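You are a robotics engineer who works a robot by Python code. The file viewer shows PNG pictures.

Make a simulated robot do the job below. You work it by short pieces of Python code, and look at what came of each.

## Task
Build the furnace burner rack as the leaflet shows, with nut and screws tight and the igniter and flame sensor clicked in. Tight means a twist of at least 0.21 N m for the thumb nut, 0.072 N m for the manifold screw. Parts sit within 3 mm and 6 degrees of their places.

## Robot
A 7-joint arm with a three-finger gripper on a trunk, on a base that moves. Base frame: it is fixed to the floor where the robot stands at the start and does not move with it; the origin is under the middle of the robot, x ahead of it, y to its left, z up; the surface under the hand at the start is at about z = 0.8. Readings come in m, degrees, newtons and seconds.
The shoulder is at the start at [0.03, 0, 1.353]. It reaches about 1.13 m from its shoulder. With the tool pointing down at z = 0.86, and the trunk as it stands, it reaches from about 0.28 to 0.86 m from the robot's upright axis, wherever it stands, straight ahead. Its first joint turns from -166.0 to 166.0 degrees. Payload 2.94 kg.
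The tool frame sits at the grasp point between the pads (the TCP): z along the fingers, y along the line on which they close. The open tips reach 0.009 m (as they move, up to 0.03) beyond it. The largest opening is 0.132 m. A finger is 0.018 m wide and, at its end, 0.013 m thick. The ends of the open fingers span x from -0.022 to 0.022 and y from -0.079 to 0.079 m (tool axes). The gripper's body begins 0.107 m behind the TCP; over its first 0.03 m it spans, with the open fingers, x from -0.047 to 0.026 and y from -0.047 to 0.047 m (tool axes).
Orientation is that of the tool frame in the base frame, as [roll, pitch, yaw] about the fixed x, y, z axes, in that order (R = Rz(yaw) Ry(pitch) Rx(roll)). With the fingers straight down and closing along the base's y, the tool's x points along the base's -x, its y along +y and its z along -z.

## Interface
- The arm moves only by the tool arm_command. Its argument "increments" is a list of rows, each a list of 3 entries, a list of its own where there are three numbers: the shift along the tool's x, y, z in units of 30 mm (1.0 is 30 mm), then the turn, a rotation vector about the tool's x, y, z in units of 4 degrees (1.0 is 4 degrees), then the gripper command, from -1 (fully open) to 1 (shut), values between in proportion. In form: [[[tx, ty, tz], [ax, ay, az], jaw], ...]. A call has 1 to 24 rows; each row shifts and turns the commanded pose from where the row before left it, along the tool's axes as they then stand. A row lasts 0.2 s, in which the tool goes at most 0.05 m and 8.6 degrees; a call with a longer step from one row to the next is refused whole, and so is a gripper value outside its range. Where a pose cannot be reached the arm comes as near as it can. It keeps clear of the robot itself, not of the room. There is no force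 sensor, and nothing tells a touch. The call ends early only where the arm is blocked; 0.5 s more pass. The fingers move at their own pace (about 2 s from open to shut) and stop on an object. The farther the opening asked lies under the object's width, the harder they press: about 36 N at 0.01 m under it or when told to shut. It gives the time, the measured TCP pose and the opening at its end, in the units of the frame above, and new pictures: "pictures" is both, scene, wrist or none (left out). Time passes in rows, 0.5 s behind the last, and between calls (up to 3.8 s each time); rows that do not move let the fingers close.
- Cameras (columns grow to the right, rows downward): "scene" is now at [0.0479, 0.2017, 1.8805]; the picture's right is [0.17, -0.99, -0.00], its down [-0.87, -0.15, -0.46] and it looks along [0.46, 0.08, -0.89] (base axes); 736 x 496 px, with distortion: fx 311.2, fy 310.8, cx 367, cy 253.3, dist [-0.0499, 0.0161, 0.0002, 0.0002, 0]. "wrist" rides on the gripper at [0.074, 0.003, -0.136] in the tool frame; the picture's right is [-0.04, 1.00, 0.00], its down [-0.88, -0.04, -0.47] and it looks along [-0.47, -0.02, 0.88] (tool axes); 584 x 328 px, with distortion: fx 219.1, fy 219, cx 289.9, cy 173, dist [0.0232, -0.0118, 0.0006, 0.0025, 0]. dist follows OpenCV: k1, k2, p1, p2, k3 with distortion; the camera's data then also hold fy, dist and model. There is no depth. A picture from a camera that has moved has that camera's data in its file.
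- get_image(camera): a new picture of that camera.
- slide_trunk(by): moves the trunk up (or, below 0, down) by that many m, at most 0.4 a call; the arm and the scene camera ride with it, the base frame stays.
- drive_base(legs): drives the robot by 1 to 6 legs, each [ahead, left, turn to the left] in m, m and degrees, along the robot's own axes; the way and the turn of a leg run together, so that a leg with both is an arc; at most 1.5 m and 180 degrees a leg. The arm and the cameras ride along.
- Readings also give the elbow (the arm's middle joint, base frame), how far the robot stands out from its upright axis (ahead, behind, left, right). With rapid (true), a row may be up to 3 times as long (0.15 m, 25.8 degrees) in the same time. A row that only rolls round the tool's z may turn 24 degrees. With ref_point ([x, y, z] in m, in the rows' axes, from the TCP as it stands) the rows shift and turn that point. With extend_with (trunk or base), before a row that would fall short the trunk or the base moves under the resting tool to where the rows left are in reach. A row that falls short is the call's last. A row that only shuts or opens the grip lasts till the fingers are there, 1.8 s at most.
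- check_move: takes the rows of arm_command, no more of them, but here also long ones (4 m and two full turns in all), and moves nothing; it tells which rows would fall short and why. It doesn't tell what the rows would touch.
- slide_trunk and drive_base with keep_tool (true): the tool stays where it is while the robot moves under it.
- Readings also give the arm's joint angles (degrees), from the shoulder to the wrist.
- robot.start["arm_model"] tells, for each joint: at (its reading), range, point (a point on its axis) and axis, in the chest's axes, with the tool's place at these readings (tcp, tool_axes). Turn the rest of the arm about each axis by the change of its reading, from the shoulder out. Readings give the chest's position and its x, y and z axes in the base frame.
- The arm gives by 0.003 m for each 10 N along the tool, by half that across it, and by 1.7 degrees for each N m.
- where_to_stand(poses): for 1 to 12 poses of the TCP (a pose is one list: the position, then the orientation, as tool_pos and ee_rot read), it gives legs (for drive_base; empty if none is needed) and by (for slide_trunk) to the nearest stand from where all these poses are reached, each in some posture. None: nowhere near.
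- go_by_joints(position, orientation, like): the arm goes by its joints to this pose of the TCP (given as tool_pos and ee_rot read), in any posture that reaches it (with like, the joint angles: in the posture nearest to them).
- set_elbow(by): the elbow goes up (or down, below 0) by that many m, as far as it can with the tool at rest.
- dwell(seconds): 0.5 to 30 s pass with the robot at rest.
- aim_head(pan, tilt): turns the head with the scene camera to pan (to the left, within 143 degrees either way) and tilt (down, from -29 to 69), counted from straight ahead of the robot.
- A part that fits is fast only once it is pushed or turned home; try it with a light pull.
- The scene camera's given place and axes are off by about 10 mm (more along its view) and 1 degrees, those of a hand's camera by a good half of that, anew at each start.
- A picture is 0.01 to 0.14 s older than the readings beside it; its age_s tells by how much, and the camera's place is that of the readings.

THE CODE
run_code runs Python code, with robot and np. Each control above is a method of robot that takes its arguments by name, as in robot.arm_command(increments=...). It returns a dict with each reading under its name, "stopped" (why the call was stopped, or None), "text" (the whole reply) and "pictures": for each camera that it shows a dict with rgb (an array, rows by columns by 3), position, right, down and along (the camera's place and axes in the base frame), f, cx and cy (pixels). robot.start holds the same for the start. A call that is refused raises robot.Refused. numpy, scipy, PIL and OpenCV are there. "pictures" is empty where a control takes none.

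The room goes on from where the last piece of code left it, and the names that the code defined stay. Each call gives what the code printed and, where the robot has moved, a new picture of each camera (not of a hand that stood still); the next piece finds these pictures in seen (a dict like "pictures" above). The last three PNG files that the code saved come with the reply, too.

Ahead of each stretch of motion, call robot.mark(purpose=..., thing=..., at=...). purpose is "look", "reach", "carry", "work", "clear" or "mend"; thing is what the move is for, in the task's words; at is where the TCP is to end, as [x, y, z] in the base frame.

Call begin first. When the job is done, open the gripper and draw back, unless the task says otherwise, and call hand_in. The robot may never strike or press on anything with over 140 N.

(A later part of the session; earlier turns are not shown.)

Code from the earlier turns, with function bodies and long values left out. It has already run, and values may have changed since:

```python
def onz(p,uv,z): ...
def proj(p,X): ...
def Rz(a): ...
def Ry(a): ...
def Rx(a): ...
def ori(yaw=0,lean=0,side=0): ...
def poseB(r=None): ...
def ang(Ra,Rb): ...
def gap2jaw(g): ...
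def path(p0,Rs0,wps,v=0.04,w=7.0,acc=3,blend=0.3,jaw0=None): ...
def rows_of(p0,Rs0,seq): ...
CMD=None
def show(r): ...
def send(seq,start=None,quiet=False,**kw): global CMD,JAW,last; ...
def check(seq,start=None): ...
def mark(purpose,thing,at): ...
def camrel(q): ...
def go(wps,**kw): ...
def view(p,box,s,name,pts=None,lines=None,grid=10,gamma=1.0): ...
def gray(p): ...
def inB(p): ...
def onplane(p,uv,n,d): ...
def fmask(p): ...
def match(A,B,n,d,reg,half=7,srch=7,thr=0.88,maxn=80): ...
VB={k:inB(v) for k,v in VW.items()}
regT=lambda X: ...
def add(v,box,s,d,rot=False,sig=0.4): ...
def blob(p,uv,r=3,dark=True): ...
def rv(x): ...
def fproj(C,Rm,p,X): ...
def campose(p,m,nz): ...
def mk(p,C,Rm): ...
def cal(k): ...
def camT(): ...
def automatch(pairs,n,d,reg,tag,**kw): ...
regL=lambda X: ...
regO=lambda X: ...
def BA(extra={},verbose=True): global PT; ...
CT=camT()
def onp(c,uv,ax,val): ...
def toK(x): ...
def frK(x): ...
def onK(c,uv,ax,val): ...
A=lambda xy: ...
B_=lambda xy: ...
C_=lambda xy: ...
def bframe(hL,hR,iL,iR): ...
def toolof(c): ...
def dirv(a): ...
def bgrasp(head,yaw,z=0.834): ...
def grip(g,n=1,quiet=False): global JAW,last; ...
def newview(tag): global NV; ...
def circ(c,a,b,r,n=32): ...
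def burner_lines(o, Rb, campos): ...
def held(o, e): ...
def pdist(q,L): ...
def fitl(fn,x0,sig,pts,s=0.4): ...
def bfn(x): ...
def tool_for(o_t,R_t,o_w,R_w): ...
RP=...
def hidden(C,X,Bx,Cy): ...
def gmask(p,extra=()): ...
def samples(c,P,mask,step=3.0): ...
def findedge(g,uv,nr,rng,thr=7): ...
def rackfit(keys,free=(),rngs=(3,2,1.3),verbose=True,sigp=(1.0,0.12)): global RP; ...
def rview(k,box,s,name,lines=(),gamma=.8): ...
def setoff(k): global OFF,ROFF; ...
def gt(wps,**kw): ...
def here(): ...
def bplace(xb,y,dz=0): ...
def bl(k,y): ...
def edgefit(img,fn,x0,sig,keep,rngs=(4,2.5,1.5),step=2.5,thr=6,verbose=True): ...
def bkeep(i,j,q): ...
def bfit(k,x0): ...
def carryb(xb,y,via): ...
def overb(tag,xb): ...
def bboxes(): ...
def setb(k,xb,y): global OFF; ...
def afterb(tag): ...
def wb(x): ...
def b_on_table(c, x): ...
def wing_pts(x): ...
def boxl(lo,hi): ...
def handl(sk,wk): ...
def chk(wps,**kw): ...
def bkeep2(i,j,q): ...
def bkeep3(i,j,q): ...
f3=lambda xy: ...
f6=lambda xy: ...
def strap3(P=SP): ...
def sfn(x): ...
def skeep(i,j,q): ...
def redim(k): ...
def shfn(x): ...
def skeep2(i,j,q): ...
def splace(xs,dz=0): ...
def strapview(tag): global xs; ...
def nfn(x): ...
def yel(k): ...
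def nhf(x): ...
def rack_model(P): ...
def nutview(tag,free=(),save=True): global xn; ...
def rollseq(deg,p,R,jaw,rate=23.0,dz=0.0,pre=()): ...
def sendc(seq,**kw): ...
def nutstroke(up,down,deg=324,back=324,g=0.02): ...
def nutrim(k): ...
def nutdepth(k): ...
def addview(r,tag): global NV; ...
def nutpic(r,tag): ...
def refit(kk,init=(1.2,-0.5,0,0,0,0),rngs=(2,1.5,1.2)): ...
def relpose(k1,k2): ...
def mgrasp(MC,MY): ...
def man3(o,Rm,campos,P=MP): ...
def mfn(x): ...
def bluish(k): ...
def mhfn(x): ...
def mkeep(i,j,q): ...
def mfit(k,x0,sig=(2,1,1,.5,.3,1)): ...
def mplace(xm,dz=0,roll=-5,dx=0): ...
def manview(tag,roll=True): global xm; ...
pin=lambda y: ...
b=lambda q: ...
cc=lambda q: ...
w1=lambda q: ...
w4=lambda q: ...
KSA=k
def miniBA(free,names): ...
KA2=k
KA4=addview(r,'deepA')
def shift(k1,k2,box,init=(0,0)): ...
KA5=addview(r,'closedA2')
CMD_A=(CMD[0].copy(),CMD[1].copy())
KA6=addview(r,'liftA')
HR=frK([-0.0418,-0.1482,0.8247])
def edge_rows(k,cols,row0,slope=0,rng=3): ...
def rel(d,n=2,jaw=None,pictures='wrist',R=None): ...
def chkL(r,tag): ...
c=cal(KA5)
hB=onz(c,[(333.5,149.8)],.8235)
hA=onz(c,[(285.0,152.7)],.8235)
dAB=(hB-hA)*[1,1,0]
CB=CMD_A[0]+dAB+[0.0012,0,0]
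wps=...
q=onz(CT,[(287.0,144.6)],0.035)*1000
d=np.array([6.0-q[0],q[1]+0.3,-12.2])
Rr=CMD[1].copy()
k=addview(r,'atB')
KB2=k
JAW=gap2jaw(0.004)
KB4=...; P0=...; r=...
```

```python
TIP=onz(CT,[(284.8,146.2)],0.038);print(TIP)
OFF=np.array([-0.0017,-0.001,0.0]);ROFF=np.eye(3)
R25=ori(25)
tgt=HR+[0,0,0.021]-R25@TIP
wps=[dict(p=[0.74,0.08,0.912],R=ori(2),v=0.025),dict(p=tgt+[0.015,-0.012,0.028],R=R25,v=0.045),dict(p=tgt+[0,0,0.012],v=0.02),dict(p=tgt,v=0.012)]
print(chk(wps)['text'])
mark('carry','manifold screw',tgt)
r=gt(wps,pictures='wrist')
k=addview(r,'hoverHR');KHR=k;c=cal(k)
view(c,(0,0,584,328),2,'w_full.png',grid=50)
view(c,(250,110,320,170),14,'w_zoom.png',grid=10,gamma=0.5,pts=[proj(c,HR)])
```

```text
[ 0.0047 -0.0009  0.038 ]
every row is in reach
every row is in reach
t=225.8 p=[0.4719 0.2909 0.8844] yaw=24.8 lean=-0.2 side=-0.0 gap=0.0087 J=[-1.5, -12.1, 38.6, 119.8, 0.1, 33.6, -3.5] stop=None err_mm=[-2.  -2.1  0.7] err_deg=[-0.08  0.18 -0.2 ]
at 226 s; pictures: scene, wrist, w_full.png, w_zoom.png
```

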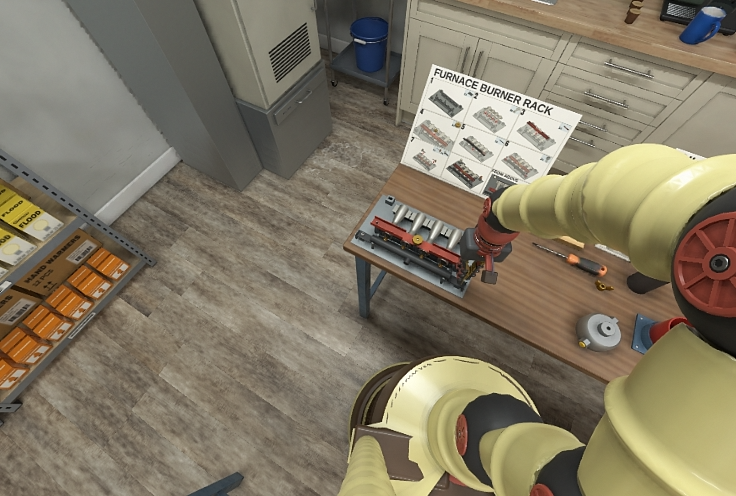

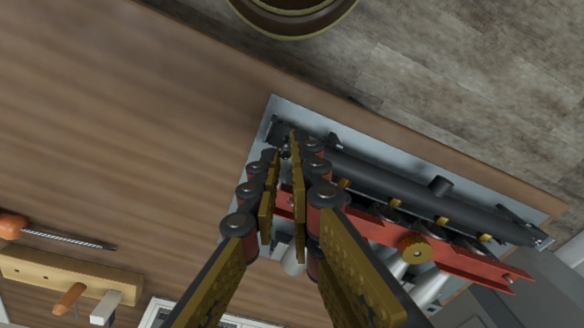

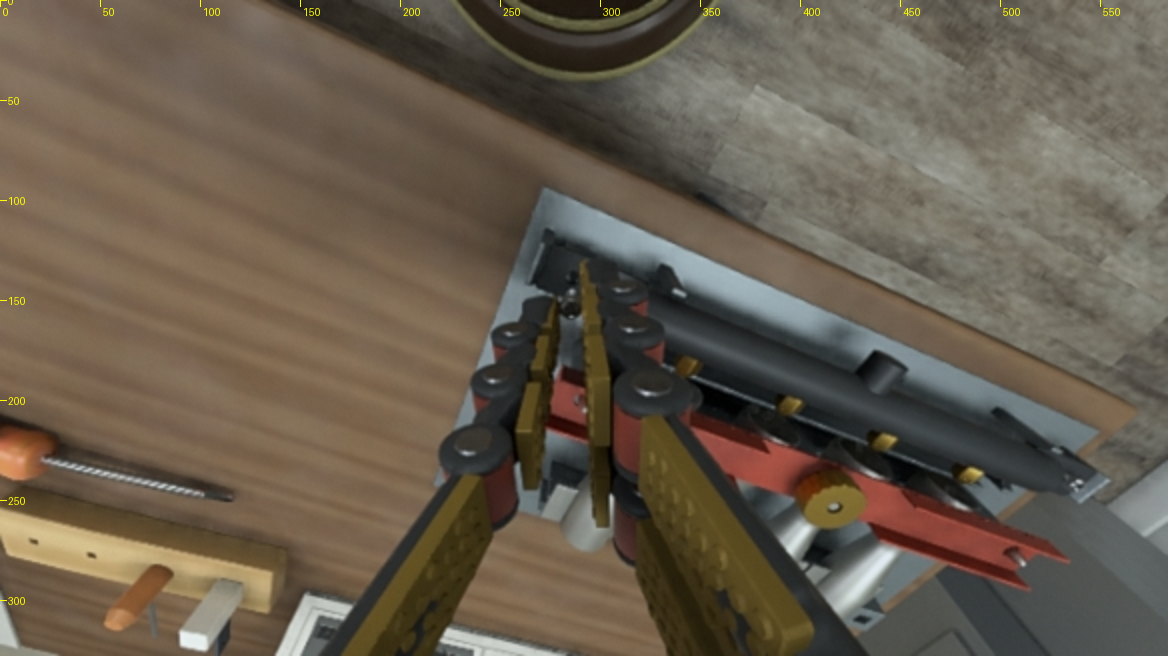

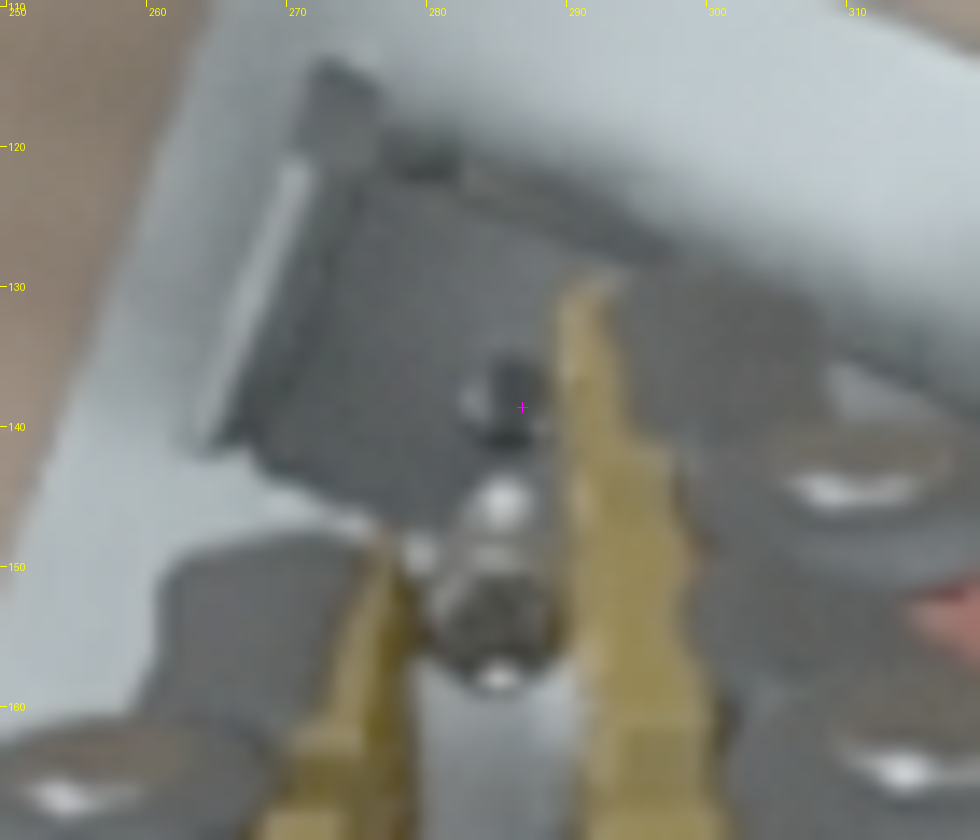

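```python
MANB=[np.array(b) for b in[(-.0535,-.029,-.122,.122,.821,.846),(-.053,-.030,-.162,.162,.8216,.8255),(-.066,-.04,-.01,.01,.825,.843),(-.03,-.005,-.1,.1,.826,.838),(-.016,.016,-.016,.016,.85,.867)]]
def fitk(k,init=(0,0,0,0,0,0),rngs=(3,2,1.5,1.2),mask=()):
    VB[k]['mask']=list(mask);VB[k]['xbox']=bboxes()+MANB;refit(k,init=init,rngs=rngs);return cal(k)
c=fitk(KHR);rview(KHR,(200,70,584,328),3,'r.png')
HRb=frK([RP['bx'],-RP['by'],.8217]);print(proj(c,HRb))
view(c,(272,125,300,160),26,'w_zoom.png',grid=5,gamma=0.5,lines=[proj(c,circ(HRb,[1,0,0],[0,1,0],.00274))])
print(gray(c)[131:145,279:292].round(0).astype(int))
view(VB[KHR],(272,125,300,165),22,'w_zoom2.png',grid=5,gamma=0.5)
```

```text
W71 242 med 0.24 nz [ 0.15  0.25  0.44 -0.   -0.01  0.03] ('tool-cmd', array([-1.7, -2.2, -0.4]), array([-0.1 ,  0.16, -0.17]))
[286.6415 137.0734]
[[40 41 42 42 44 48 49 49 50 50 54 70 73]
 [39 40 43 42 44 47 49 48 49 50 58 81 80]
 [38 40 41 42 43 47 51 50 51 51 55 79 80]
 [39 39 41 41 44 48 51 49 51 51 56 79 81]
 [36 38 41 41 43 44 38 35 39 44 55 83 83]
 [37 38 39 38 42 42 29 22 25 32 50 85 81]
 [36 38 38 39 50 48 28 21 23 26 43 69 65]
 [35 36 37 42 64 55 29 21 22 28 41 62 67]
 [35 36 36 36 51 53 31 23 25 34 45 58 69]
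 [34 35 37 32 30 33 24 19 25 47 49 60 69]
 [32 33 34 34 29 21 14 13 17 35 41 59 66]
 [32 32 33 32 32 28 24 24 29 38 46 57 63]
 [33 32 32 32 31 33 40 43 40 46 50 57 70]
 [34 33 33 31 31 53 88 87 61 45 48 62 81]]
at 226 s; pictures: r.png, w_zoom.png, w_zoom2.png
```

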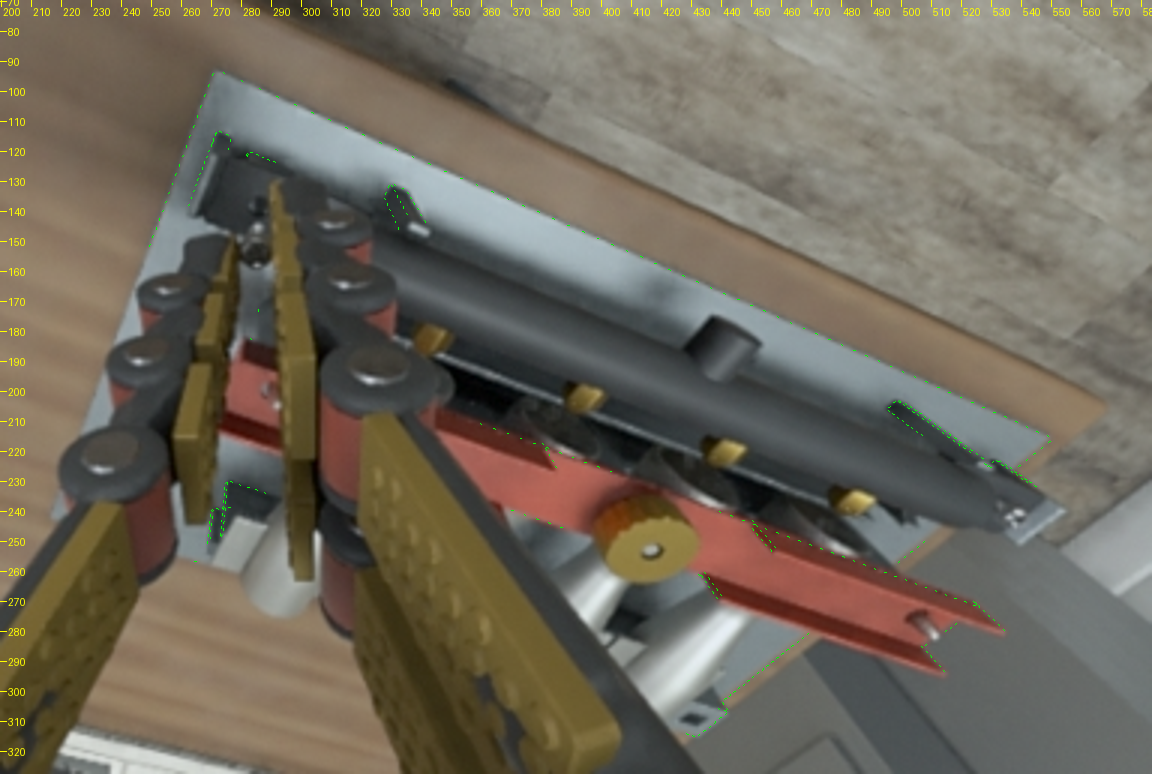

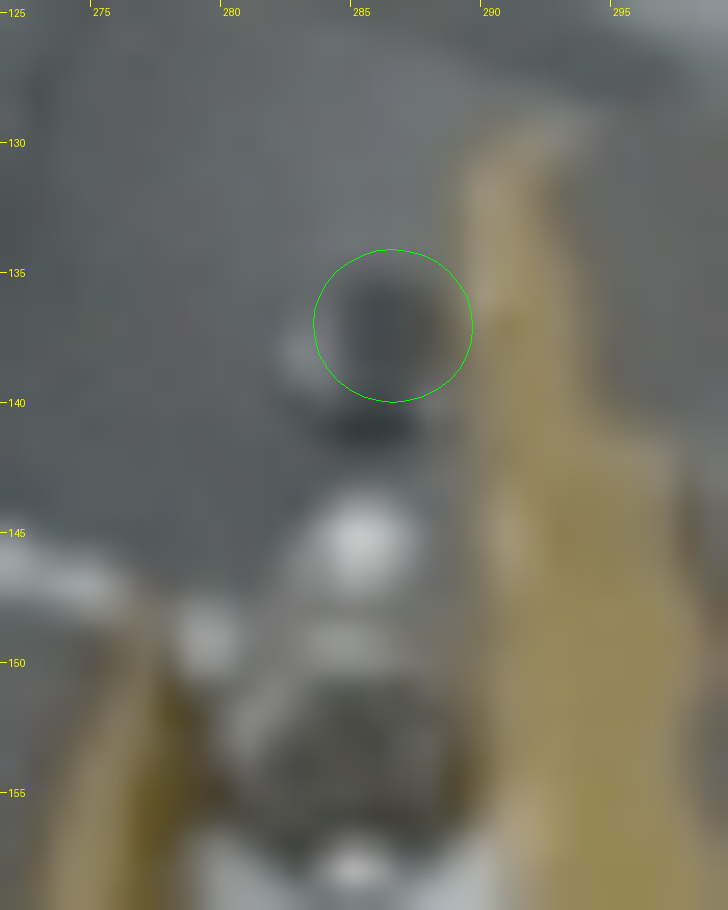

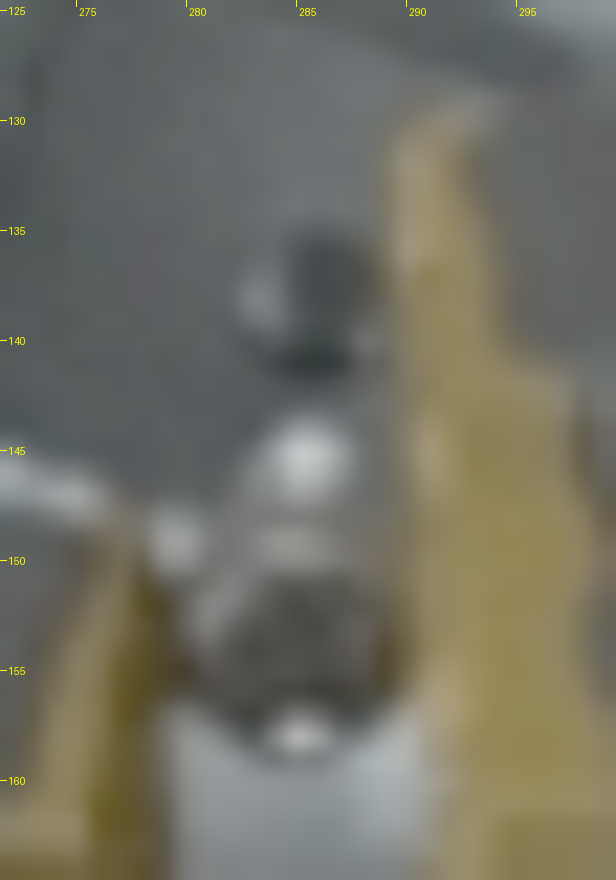

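```python
c=cal(KHR);hb=onz(c,[(286.9,137.1)],.8217);ht=onz(c,[(285.8,138.4)],.8247);print(toK(hb),toK(ht))
HBL=frK([-0.0420,0.1481,0.8217]);HBR=hb.copy()
TIP=np.array([0.0047,-0.0007,0.038]);AIM=hb*.6+ht*.4;AIM[2]=.8217
pT,RT=toolof(c);d=(AIM+[0,0,0.0045]-(pT+RT@TIP))*1000;print(d)
mark('carry','manifold screw',pT+d/1000-[0,0,0.007])
P0=CMD[0].copy();Rr=CMD[1].copy()
r=sendc([(P0+d*np.array(f)/1000,Rr,JAW) for f in[(.7,.7,.3),(1,1,.75),(1,1,1)]],pictures='wrist')
def chkR(r,tag):
    k=addview(r,tag);c=fitk(k);pT,RT=toolof(c);e=(pT+RT@TIP-AIM)*1000;print('tip-aim',e.round(2),'tcp z',pT[2].round(4))
    view(c,(260,120,315,170),14,'w_zoom.png',grid=10,gamma=0.5,lines=[proj(c,circ(ht,[1,0,0],[0,1,0],.003))]);return k,e
k,e=chkR(r,'mouthR')
```

```text
[-0.0419 -0.148   0.8217] [-0.0413 -0.1488  0.8247]
[  0.2918   0.9558 -19.117 ]
t=226.7 p=[0.472  0.2922 0.865 ] yaw=24.8 lean=-0.2 side=-0.0 gap=0.0087 J=[-1.7, -10.4, 40.1, 119.3, 0.0, 31.0, -3.3] stop=None err_mm=[-2.2 -1.8  0.4] err_deg=[-0.08  0.18 -0.2 ]
W72 247 med 0.22 nz [-0.17 -1.19 -0.36  0.06  0.03  0.04] ('tool-cmd', array([-1.1, -2.3,  0.5]), array([-0.09,  0.2 , -0.15]))
tip-aim [ 0.58 -0.13  5.37] tcp z 0.8651
at 227 s; pictures: scene, wrist, w_zoom.png
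```

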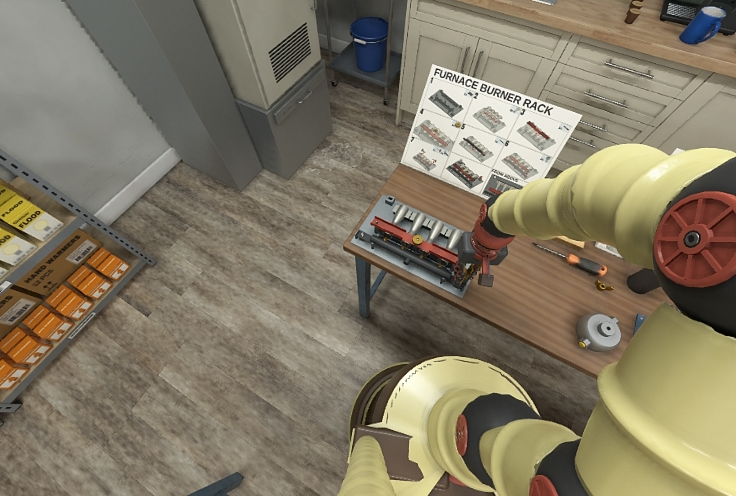

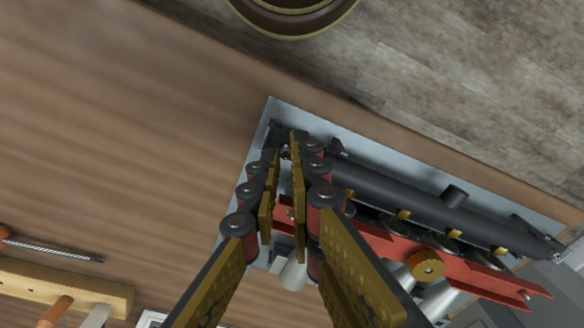

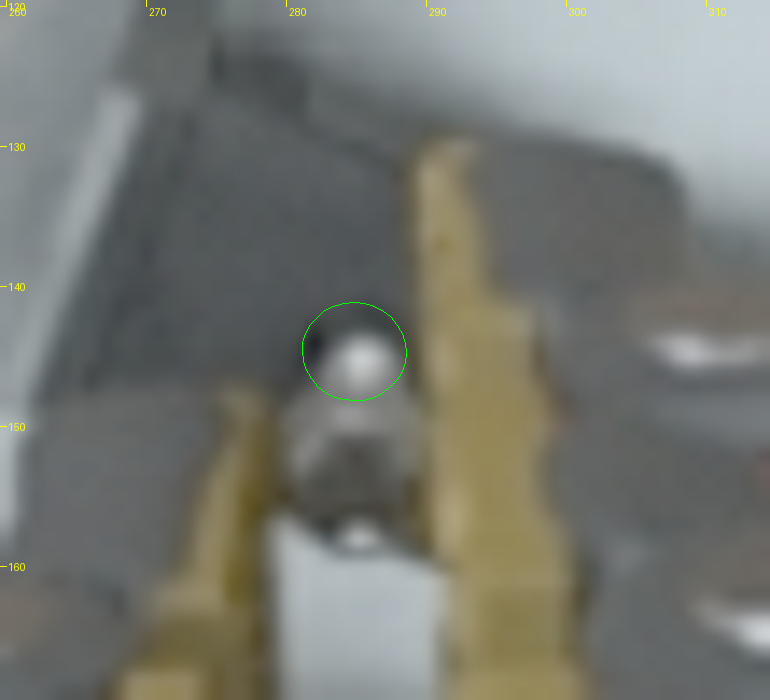

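```python
P0=CMD[0].copy();Rr=CMD[1].copy()
r=sendc([(P0+np.array(d)/1000,Rr,JAW) for d in[(-0.6,0.0,-1),(-0.6,0.0,-3),(-0.6,0.0,-5.6),(-0.6,0.0,-8.2)]],pictures='wrist')
k,e=chkR(r,'inR')
```

```text
t=227.8 p=[0.4721 0.2906 0.8581] yaw=24.8 lean=-0.2 side=-0.0 gap=0.0087 J=[-1.7, -9.9, 40.8, 119.2, 0.1, 29.8, -3.3] stop=None err_mm=[-1.5 -3.4  1.7] err_deg=[-0.08  0.18 -0.2 ]
W73 241 med 0.19 nz [-0.65 -1.38  0.23  0.07 -0.01  0.02] ('tool-cmd', array([-1.6, -2.3,  0.5]), array([-0.03,  0.16, -0.15]))
tip-aim [-0.47 -0.04 -2.77] tcp z 0.8569
at 228 s; pictures: scene, wrist, w_zoom.png
```

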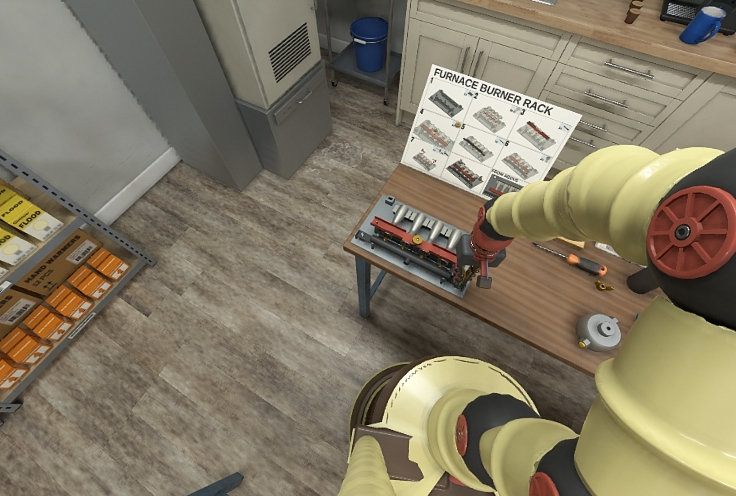

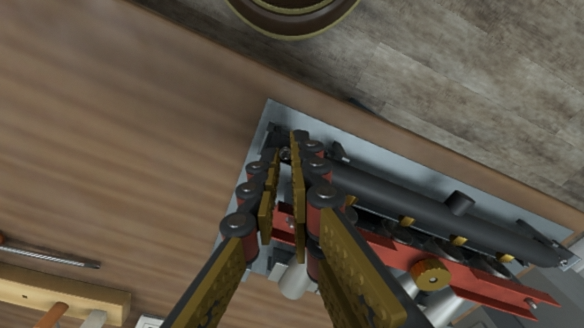

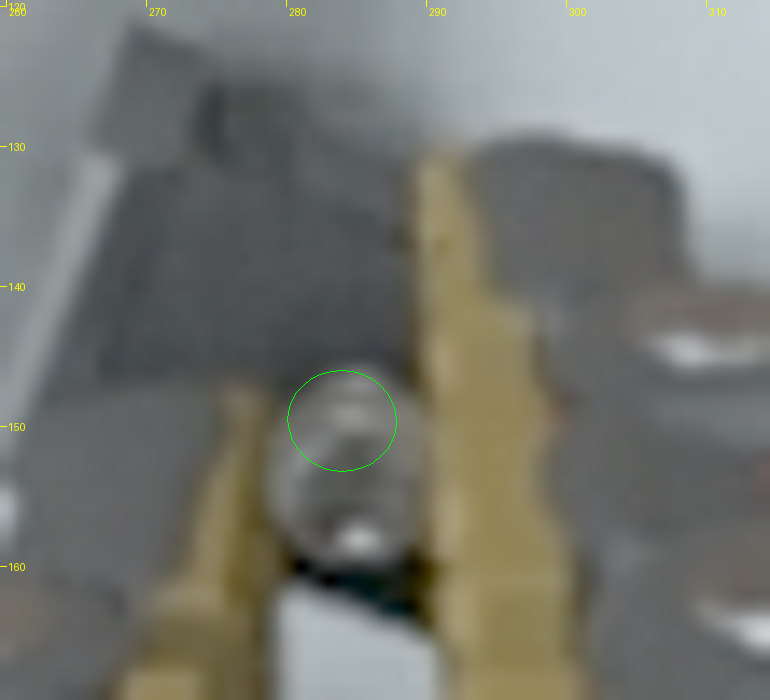

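```python
p0,_=here()
mark('clear','manifold screw',p0+[0,0,0.03])
P0=CMD[0].copy();Rr=CMD[1].copy();j=gap2jaw(0.015)
r=sendc([(P0,Rr,j),(P0+[0,0,.004],Rr,j),(P0+[0,0,.016],Rr,j),(P0+[0,0,.030],Rr,j)],pictures='wrist')
k=addview(r,'relR');KRELR=k;c=fitk(k)
view(c,(260,115,315,165),16,'w_zoom.png',grid=10,gamma=0.6,pts=[proj(c,[HBR[0],HBR[1],z]) for z in(0.8247,0.830,0.835)])
view(c,(505,215,560,260),16,'w_zoom2.png',grid=10,gamma=0.6,pts=[proj(c,[HBL[0],HBL[1],z]) for z in(0.8247,0.830,0.835)])
```

```text
t=229.5 p=[0.4714 0.2933 0.8879] yaw=24.8 lean=-0.3 side=-0.1 gap=0.0153 J=[-1.9, -12.2, 38.2, 119.8, 0.0, 34.2, -3.0] stop=None err_mm=[-2.2 -0.6  1.5] err_deg=[-0.22  0.23 -0.2 ]
W74 238 med 0.21 nz [ 0.19  0.43 -0.64  0.05  0.01  0.04] ('tool-cmd', array([-1.9, -1.5,  0.7]), array([-0.09,  0.22, -0.16]))
at 230 s; pictures: scene, wrist, w_zoom.png, w_zoom2.png
```

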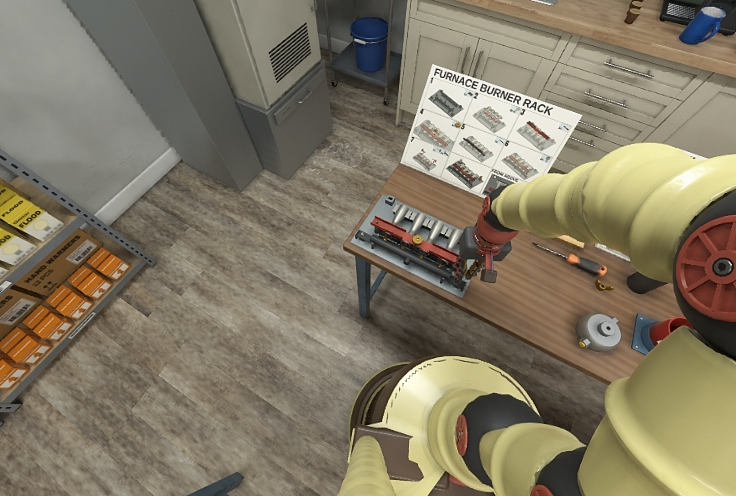

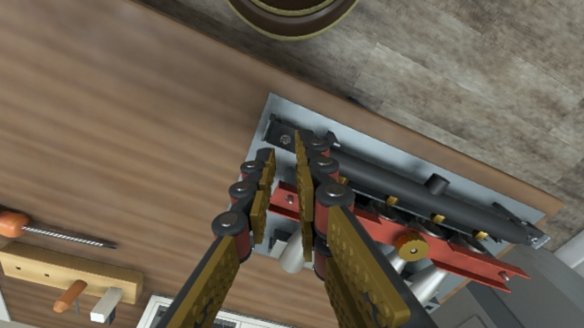

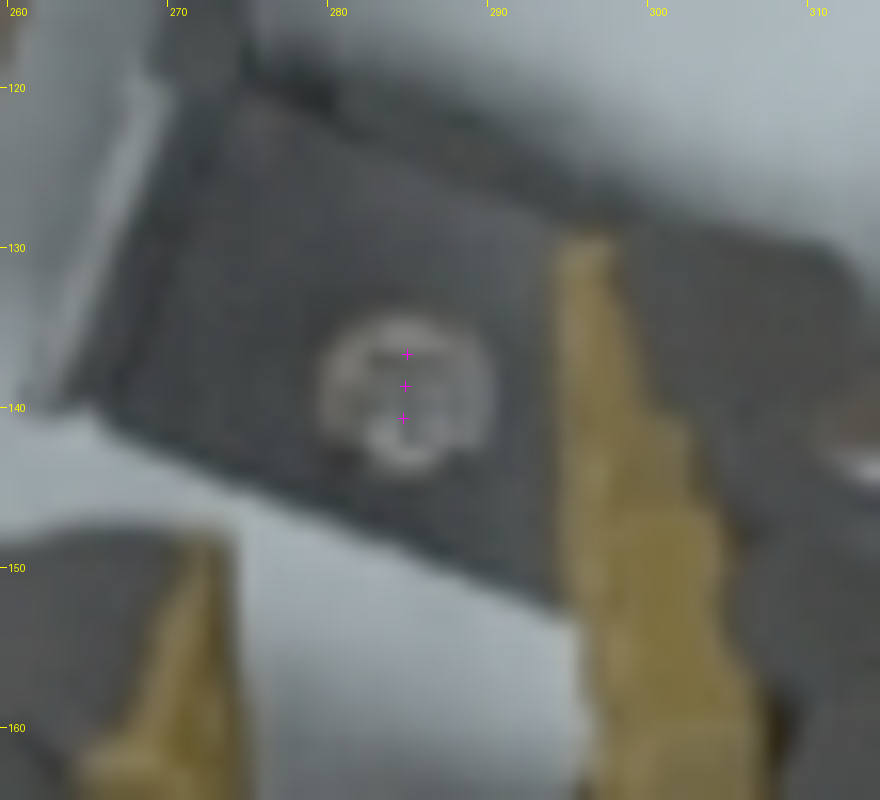

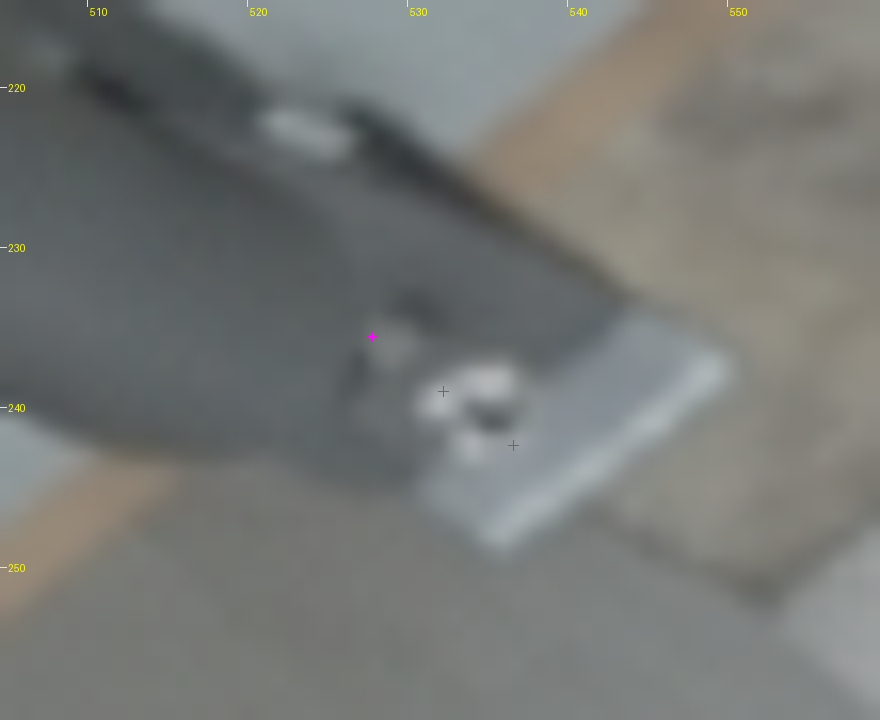

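```python
view(VB[KA2],(115,0,310,85),6,'w_zoom.png',grid=10,gamma=0.8)
view(VB[KA2],(410,22,465,50),16,'w_zoom2.png',grid=10,gamma=0.6)
view(VB[KB4],(85,0,260,80),6,'r.png',grid=10,gamma=0.8)
for kk in (KSA,KA2,KB4,KA6): print(kk,VB[kk]['position'].round(4))
print([n for n in PT]) 
```

```text
W56 [0.7013 0.0405 1.0006]
W57 [0.701  0.0372 0.9872]
W70 [0.702  0.0752 1.0282]
W61 [0.7011 0.0376 1.0327]
['b1Fi', 'b1Fh', 'b1Ni', 'b1Nh', 'b2Rh', 'b2Ri', 'b2Lh', 'b2Li', 'scrA', 'scrB', 'dtip', 'blkNL', 'igFR', 'igNR', 'igNL', 'igFL', 'seTop', 'seTip', 'pBR', 'pFR', 'sockR', 'mhR', 'mRF', 'mRN', 'stC', 'pBL', 'pFL', 'holeR', 'holeL', 'sockL', 'postR', 'postL', 'postC', 'tabFL', 'nut', 'LW1W20', 'LW1W21', 'LW1W22', 'LW1W23', 'LW1W24', 'LW1W25', 'LW1W26', 'LW1W27', 'LW1W28', 'LW1W29', 'LW1W210', 'LW1W211', 'LW1W212', 'LW1W213', 'LW1W214', 'LW1W215', 'LW1W216', 'LW1W217', 'LW1W218', 'LW1W219', 'LW1W220', 'LW1W221', 'LW3W20', 'LW3W21', 'LW3W22', 'LW3W23', 'LW3W24', 'LW3W25', 'LW3W26', 'LW3W27', 'LW3W28', 'LW3W29', 'LW3W210', 'LW3W211', 'LW3W212', 'LW3W213', 'LW3W214', 'LW3W215', 'LW3W216', 'LW3W217', 'LW3W218', 'LW3W219', 'LW3W220', 'LW3W221', 'LS1W20', 'LS1W21', 'LS1W22', 'LS1W23', 'LS1W24', 'LS1W25', 'LS1W26', 'LS1W27', 'LS1W28', 'LS1W29', 'LS1W210', 'LS1W211', 'LS1W212', 'LS1W213', 'LS1W214', 'LS1W215', 'LS1W216', 'LS1W217', 'LS1W218', 'LS1W219', 'LS1W220', 'LS1W221', 'LS0W20', 'LS0W21', 'LS0W22', 'LS0W23', 'LS0W24', 'LS0W25', 'LS0W26', 'LS0W27', 'LS0W28', 'LS0W29', 'LS0W210', 'LS0W211', 'LS0W212', 'LS0W213', 'LS0W214', 'LS0W215', 'LS0W216', 'LS0W217', 'LS0W218', 'LS0W219', 'LS0W220', 'OW1W00', 'OW1W01', 'OW1W02', 'OW1W03', 'OW1W04', 'OW1W05', 'OW1W06', 'OW1W07', 'OW1W08', 'OW1W09', 'OW1W010', 'OW1W011', 'OW1W012', 'OW1W013', 'OS0W00', 'OS0W01', 'OS0W02', 'OS0W03', 'OS0W04', 'OS0W05',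 'OS0W06', 'OS0W07', 'OS0W08', 'OS0W09', 'OS0W010', 'OS0W011', 'OS0W012', 'OS1W00', 'OS1W01', 'OS1W02', 'OS1W03', 'OS1W04', 'OS1W05', 'OS1W06', 'OS1W07', 'OS1W08', 'OS1W09', 'OS1W010', 'OS1W011', 'OS1W012', 'blkNR', 'blkFL', 'hang']
at 230 s; pictures: w_zoom.png, w_zoom2.png, r.png
```

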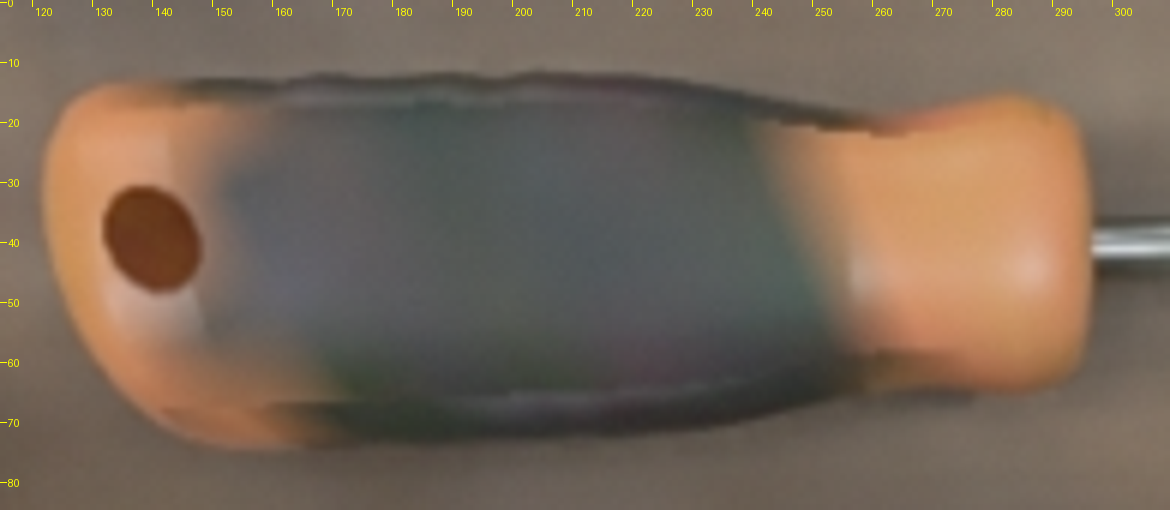

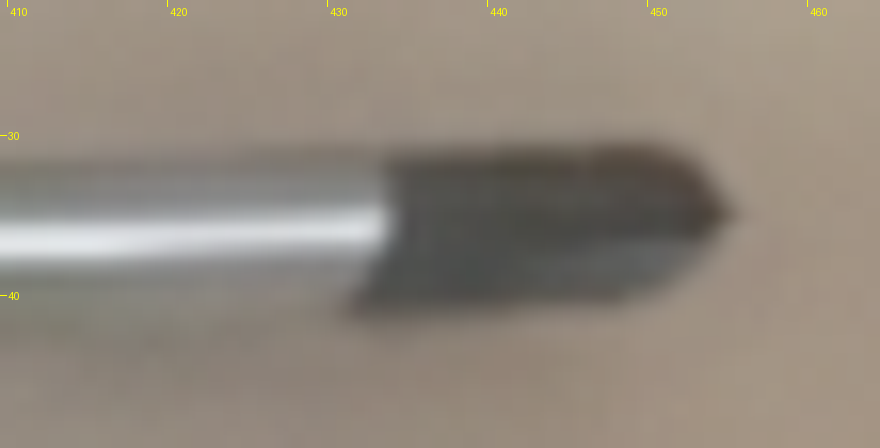

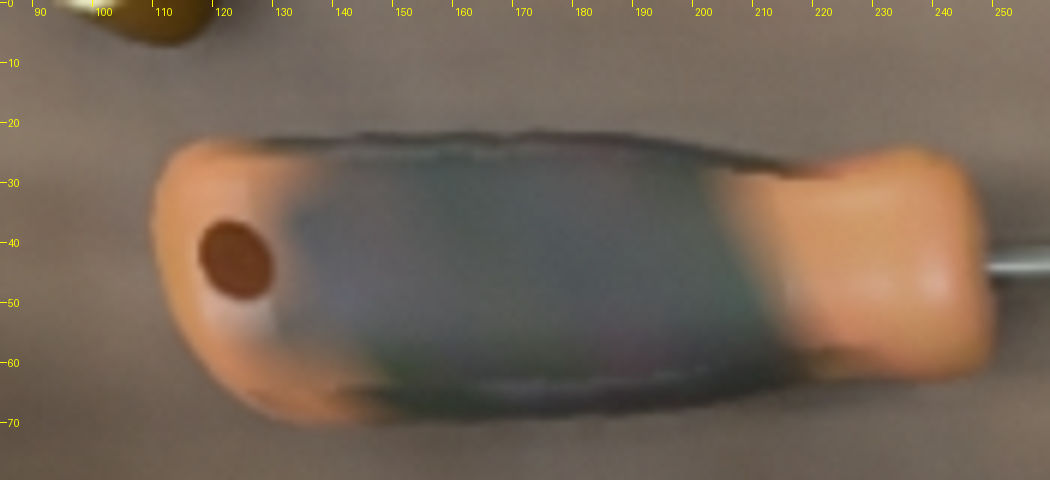

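```python
OFF=np.array([-0.0017,-0.0012,0.0008]);ROFF=np.eye(3)
GD=np.array([0.6985,-0.027,0.8303]);RD=ori(-90)
wps=[dict(p=here()[0]+[0.004,-0.02,0.014],R=ori(19),v=0.025),dict(p=GD+[-0.012,0.018,0.065],R=RD,jaw=gap2jaw(0.048),v=0.04,w=7.5),dict(p=GD+[0,0,0.04],v=0.02)]
print(chk(wps)['text'])
mark('reach','screwdriver',GD)
r=gt(wps,pictures='wrist')
k=addview(r,'drvhover');KD1=k;c=cal(k)
view(c,(140,0,440,280),3.5,'w_zoom.png',grid=20,gamma=0.8,pts=[proj(c,[0.6985,-0.027,0.817]),proj(c,[0.6986,0.1469,0.8076]),proj(c,[0.6985,0.045,0.8135])])
```

```text
every row is in reach
every row is in reach
t=234.4 p=[ 0.6973 -0.0296  0.8724] yaw=-90.1 lean=0.2 side=0.1 gap=0.0484 J=[38.6, 17.2, 31.3, 86.5, -0.2, 44.7, 71.5] stop=None err_mm=[-2.9 -3.8  2.9] err_deg=[-0.2 -0.1 -0.1]
at 234 s; pictures: scene, wrist, w_zoom.png
```

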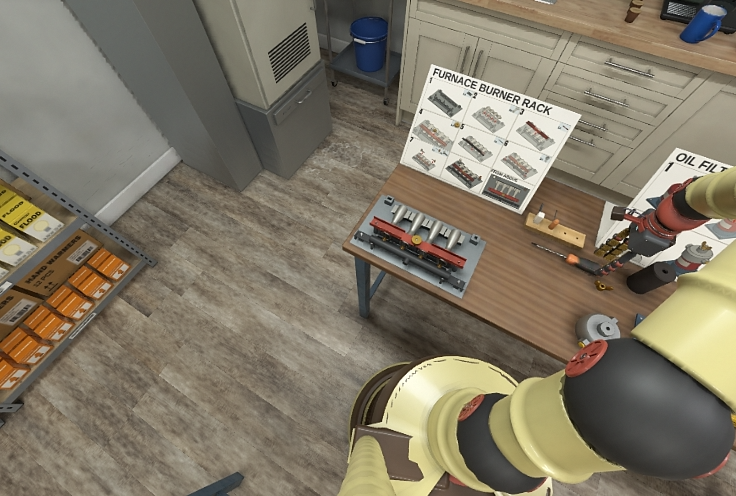

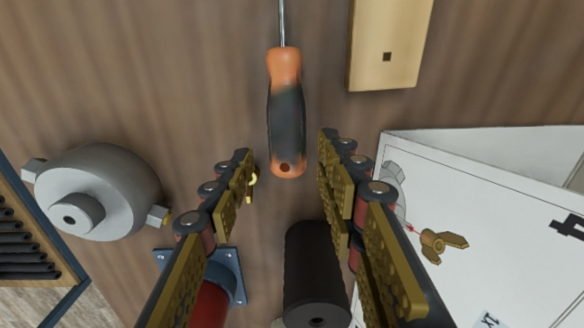

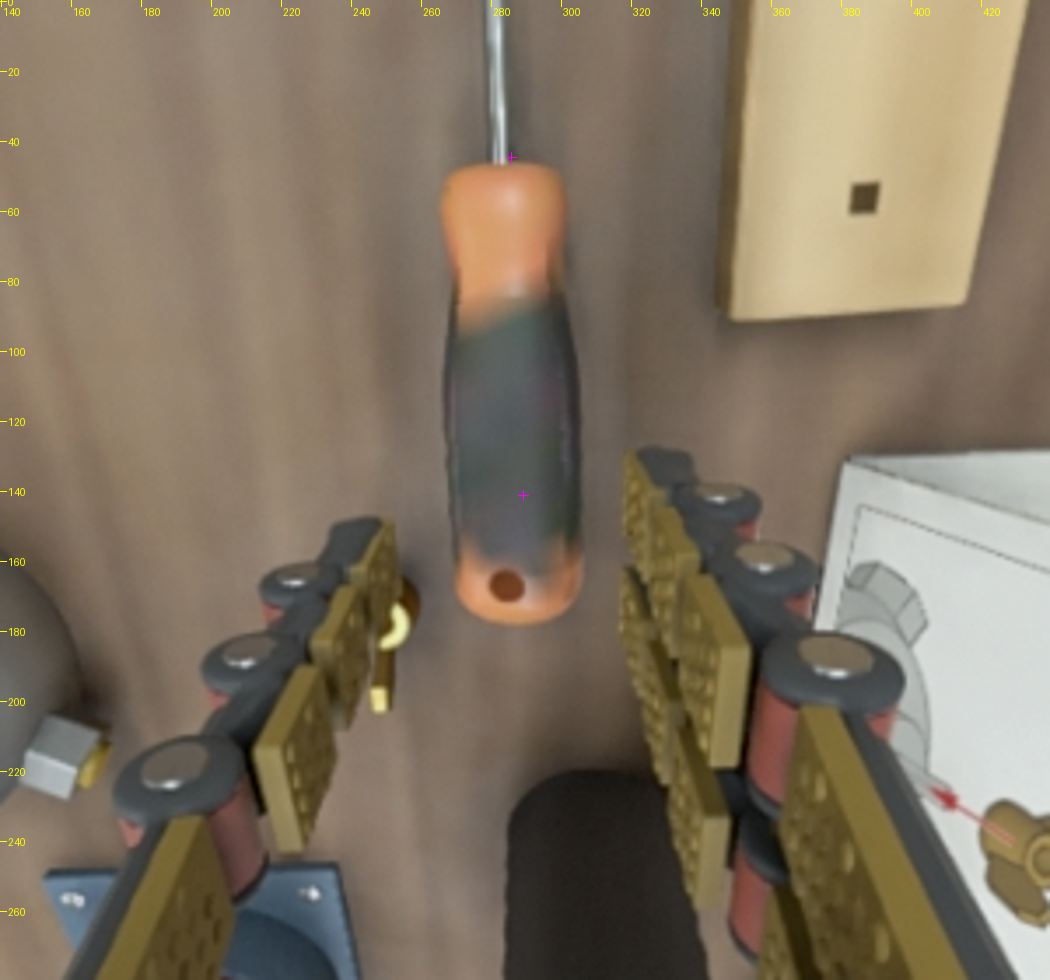

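```python
c=cal(KD1);pT,RT=toolof(c);print(pT,pT-CMD[0])
zt=0.8708
for uv,z in[((287.0,140),.817),((287.6,160),.818),((285.7,110),.8158),((284,60),.814),((282.5,40),.8128),((281.4,2),.8113),((287,177.5),.822),((247.8,199.5),.825),((254,177),.812),((348.5,90.5),.8207)]:
    print(uv,(onz(CT,[uv],zt-z)*1000).round(1),onz(c,[uv],z).round(4))
print(PT['blkNL'],PT['blkNR'],PT['blkFL'],PT['hang'])
c2=cal(KA6);view(c2,(100,0,200,30),10,'w_zoom2.png',grid=10)
print(onz(c2,[(157,5.5)],.802), onz(cal(KB4),[(112,7)],.802))
```

```text
[ 0.6961 -0.0297  0.8713] [-0.0041 -0.0039  0.0018]
(287.0, 140) [ 4.1  0.6 53.8] [ 0.6967 -0.0258  0.817 ]
(287.6, 160) [-14.4   0.5  52.8] [ 0.6965 -0.0444  0.818 ]
(285.7, 110) [29.3  0.5 55. ] [ 0.6966 -0.0006  0.8158]
(284, 60) [65.1  0.7 56.8] [0.6968 0.0353 0.814 ]
(282.5, 40) [77.7  0.1 58. ] [0.6962 0.048  0.8128]
(281.4, 2) [99.5  0.3 59.5] [0.6965 0.0698 0.8113]
(287, 177.5) [-30.2  -0.6  48.8] [ 0.6954 -0.0603  0.822 ]
(247.8, 199.5) [-51.5 -38.9  45.8] [ 0.657  -0.0817  0.825 ]
(254, 177) [-34.4 -33.   58.8] [ 0.663  -0.0644  0.812 ]
(348.5, 90.5) [43.2 48.6 50.1] [0.7448 0.0133 0.8207]
[0.7424 0.1826 0.8207] [0.7457 0.0136 0.8207] [0.7911 0.184  0.82  ] [ 0.6962 -0.0429  0.8332]
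[ 0.6692 -0.066   0.802 ] [ 0.6692 -0.0641  0.802 ]
at 234 s; pictures: w_zoom2.png
```

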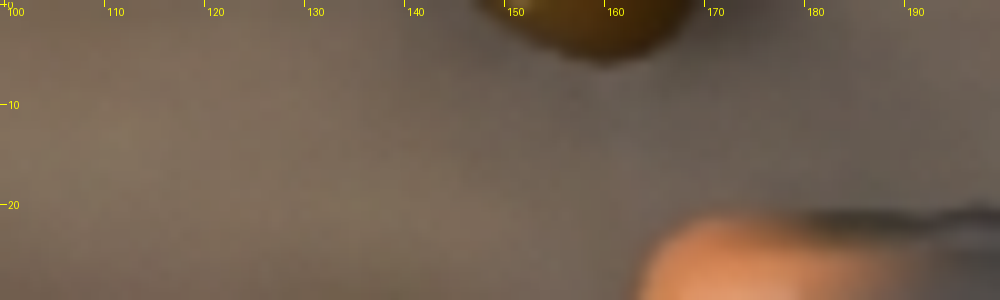

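```python
P0=CMD[0].copy();Rr=CMD[1].copy()
tg=P0+np.array([0.0005,0.0025,-0.0405])
r=go([dict(p=P0+np.array([0.0005,0.0025,-0.015]),v=0.015),dict(p=tg,v=0.012)],acc=2)
CMD_D=(CMD[0].copy(),CMD[1].copy())
mark('work','screwdriver',GD)
JAW=gap2jaw(0.0275)
r=robot.arm_command(increments=[[[0,0,0],[0,0,0],JAW]]*2,pictures='wrist');last=r;show(r)
k=addview(r,'drvgrip');KD2=k
view(VB[k],(200,0,380,240),4,'w_zoom.png',grid=20,gamma=0.8)
```

```text
t=235.7 p=[ 0.6979 -0.0263  0.83  ] yaw=-90.1 lean=0.2 side=0.1 gap=0.0484 J=[38.3, 19.9, 33.0, 86.0, -0.2, 40.8, 71.8] stop=None err_mm=[-2.8 -3.   1. ] err_deg=[-0.2 -0.1 -0.1]
t=237.1 p=[ 0.6977 -0.0265  0.8304] yaw=-90.1 lean=0.2 side=-0.0 gap=0.0334 J=[38.4, 19.9, 33.0, 86.0, -0.2, 40.9, 71.8] stop=None err_mm=[-3.  -3.2  1.4] err_deg=[-0.2  0.  -0.1]
at 237 s; pictures: scene, wrist, w_zoom.png
```

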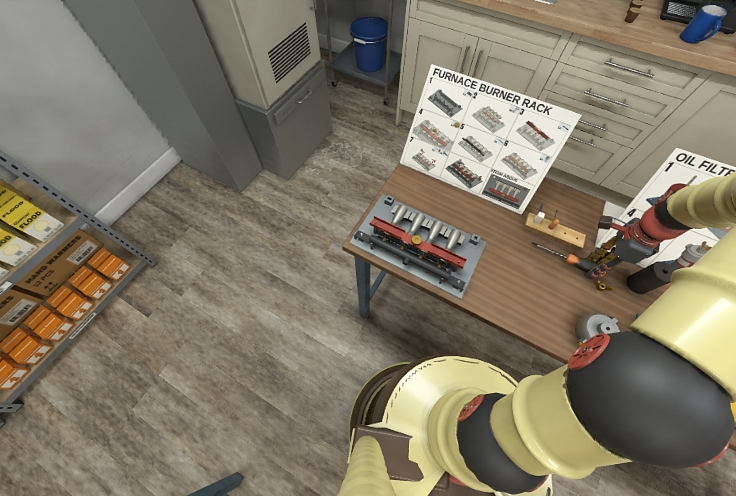

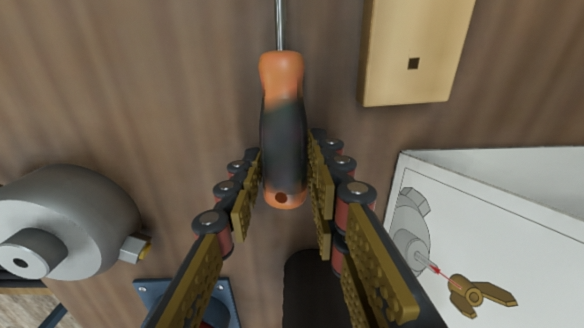

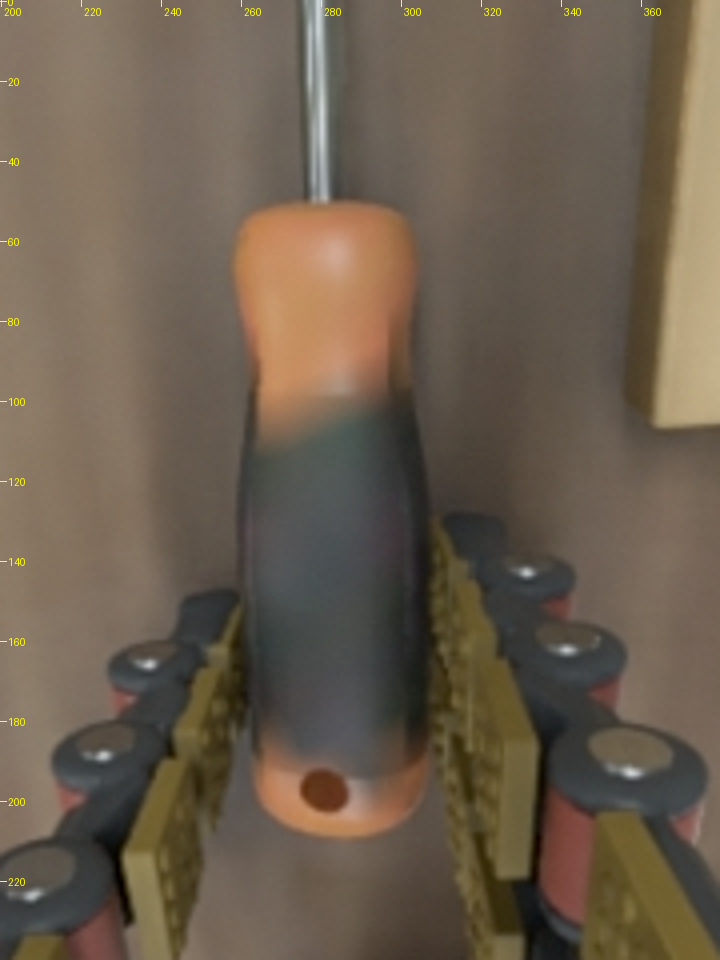

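```python
GP=np.array([0,0,0.013]);LD=0.1743
def tipT(th,L=None,G=None): return (GP if G is None else G)+(LD if L is None else L)*np.array([np.sin(np.radians(th)),0,np.cos(np.radians(th))])
WALL=frK([RP['sx'],-RP['sy']-RP['sh'],0.812]);print(WALL)
def tw(tip,lean,th,**kw):
    R=ori(-90.28,lean);return dict(p=np.array(tip)-R@tipT(th),R=R,**kw)
OFF=np.array([-0.002,-0.002,0.001])
T0=here()[0]+RD@tipT(86.8);print(T0)
wps=[tw(T0+[0,0,0.025],1,86.8,v=0.015),tw(T0*.6+WALL*.4+[0,0,0.045],16,86.8,v=0.03,w=5),tw(WALL+[0,-0.018,0.030],36.8,86.8,v=0.03,w=5)]
full=wps+[tw(WALL+[0,0,0.002],36.8*(1-f),86.8*(1-f)) for f in(0,.25,.5,.75,1)]
print(chk(full)['text']);print([w['p'].round(3) for w in full])
mark('carry','screwdriver',wps[-1]['p'])
r=gt(wps,pictures='both')
k=addview(r,'drvlift');KD3=k
view(VB[k],(200,0,380,240),4,'w_zoom.png',grid=20,gamma=0.8)
```

```text
[0.6242 0.2856 0.812 ]
[0.6987 0.1487 0.8073]
every row is in reach
every row is in reach
[array([ 0.698, -0.025,  0.858]), array([0.668, 0.042, 0.924]), array([0.624, 0.142, 0.964]), array([0.624, 0.16 , 0.936]), array([0.624, 0.186, 0.964]), array([0.624, 0.216, 0.984]), array([0.624, 0.25 , 0.997]), array([0.624, 0.286, 1.001])]
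t=240.4 p=[0.6246 0.1403 0.9617] yaw=-90.1 lean=37.0 side=-0.2 gap=0.0334 J=[3.6, 2.6, 36.0, 97.2, -40.2, 63.0, 131.4] stop=None err_mm=[-1.  -3.6 -1.7] err_deg=[-0.2   0.16  0.06]
at 240 s; pictures: scene, wrist, w_zoom.png
```

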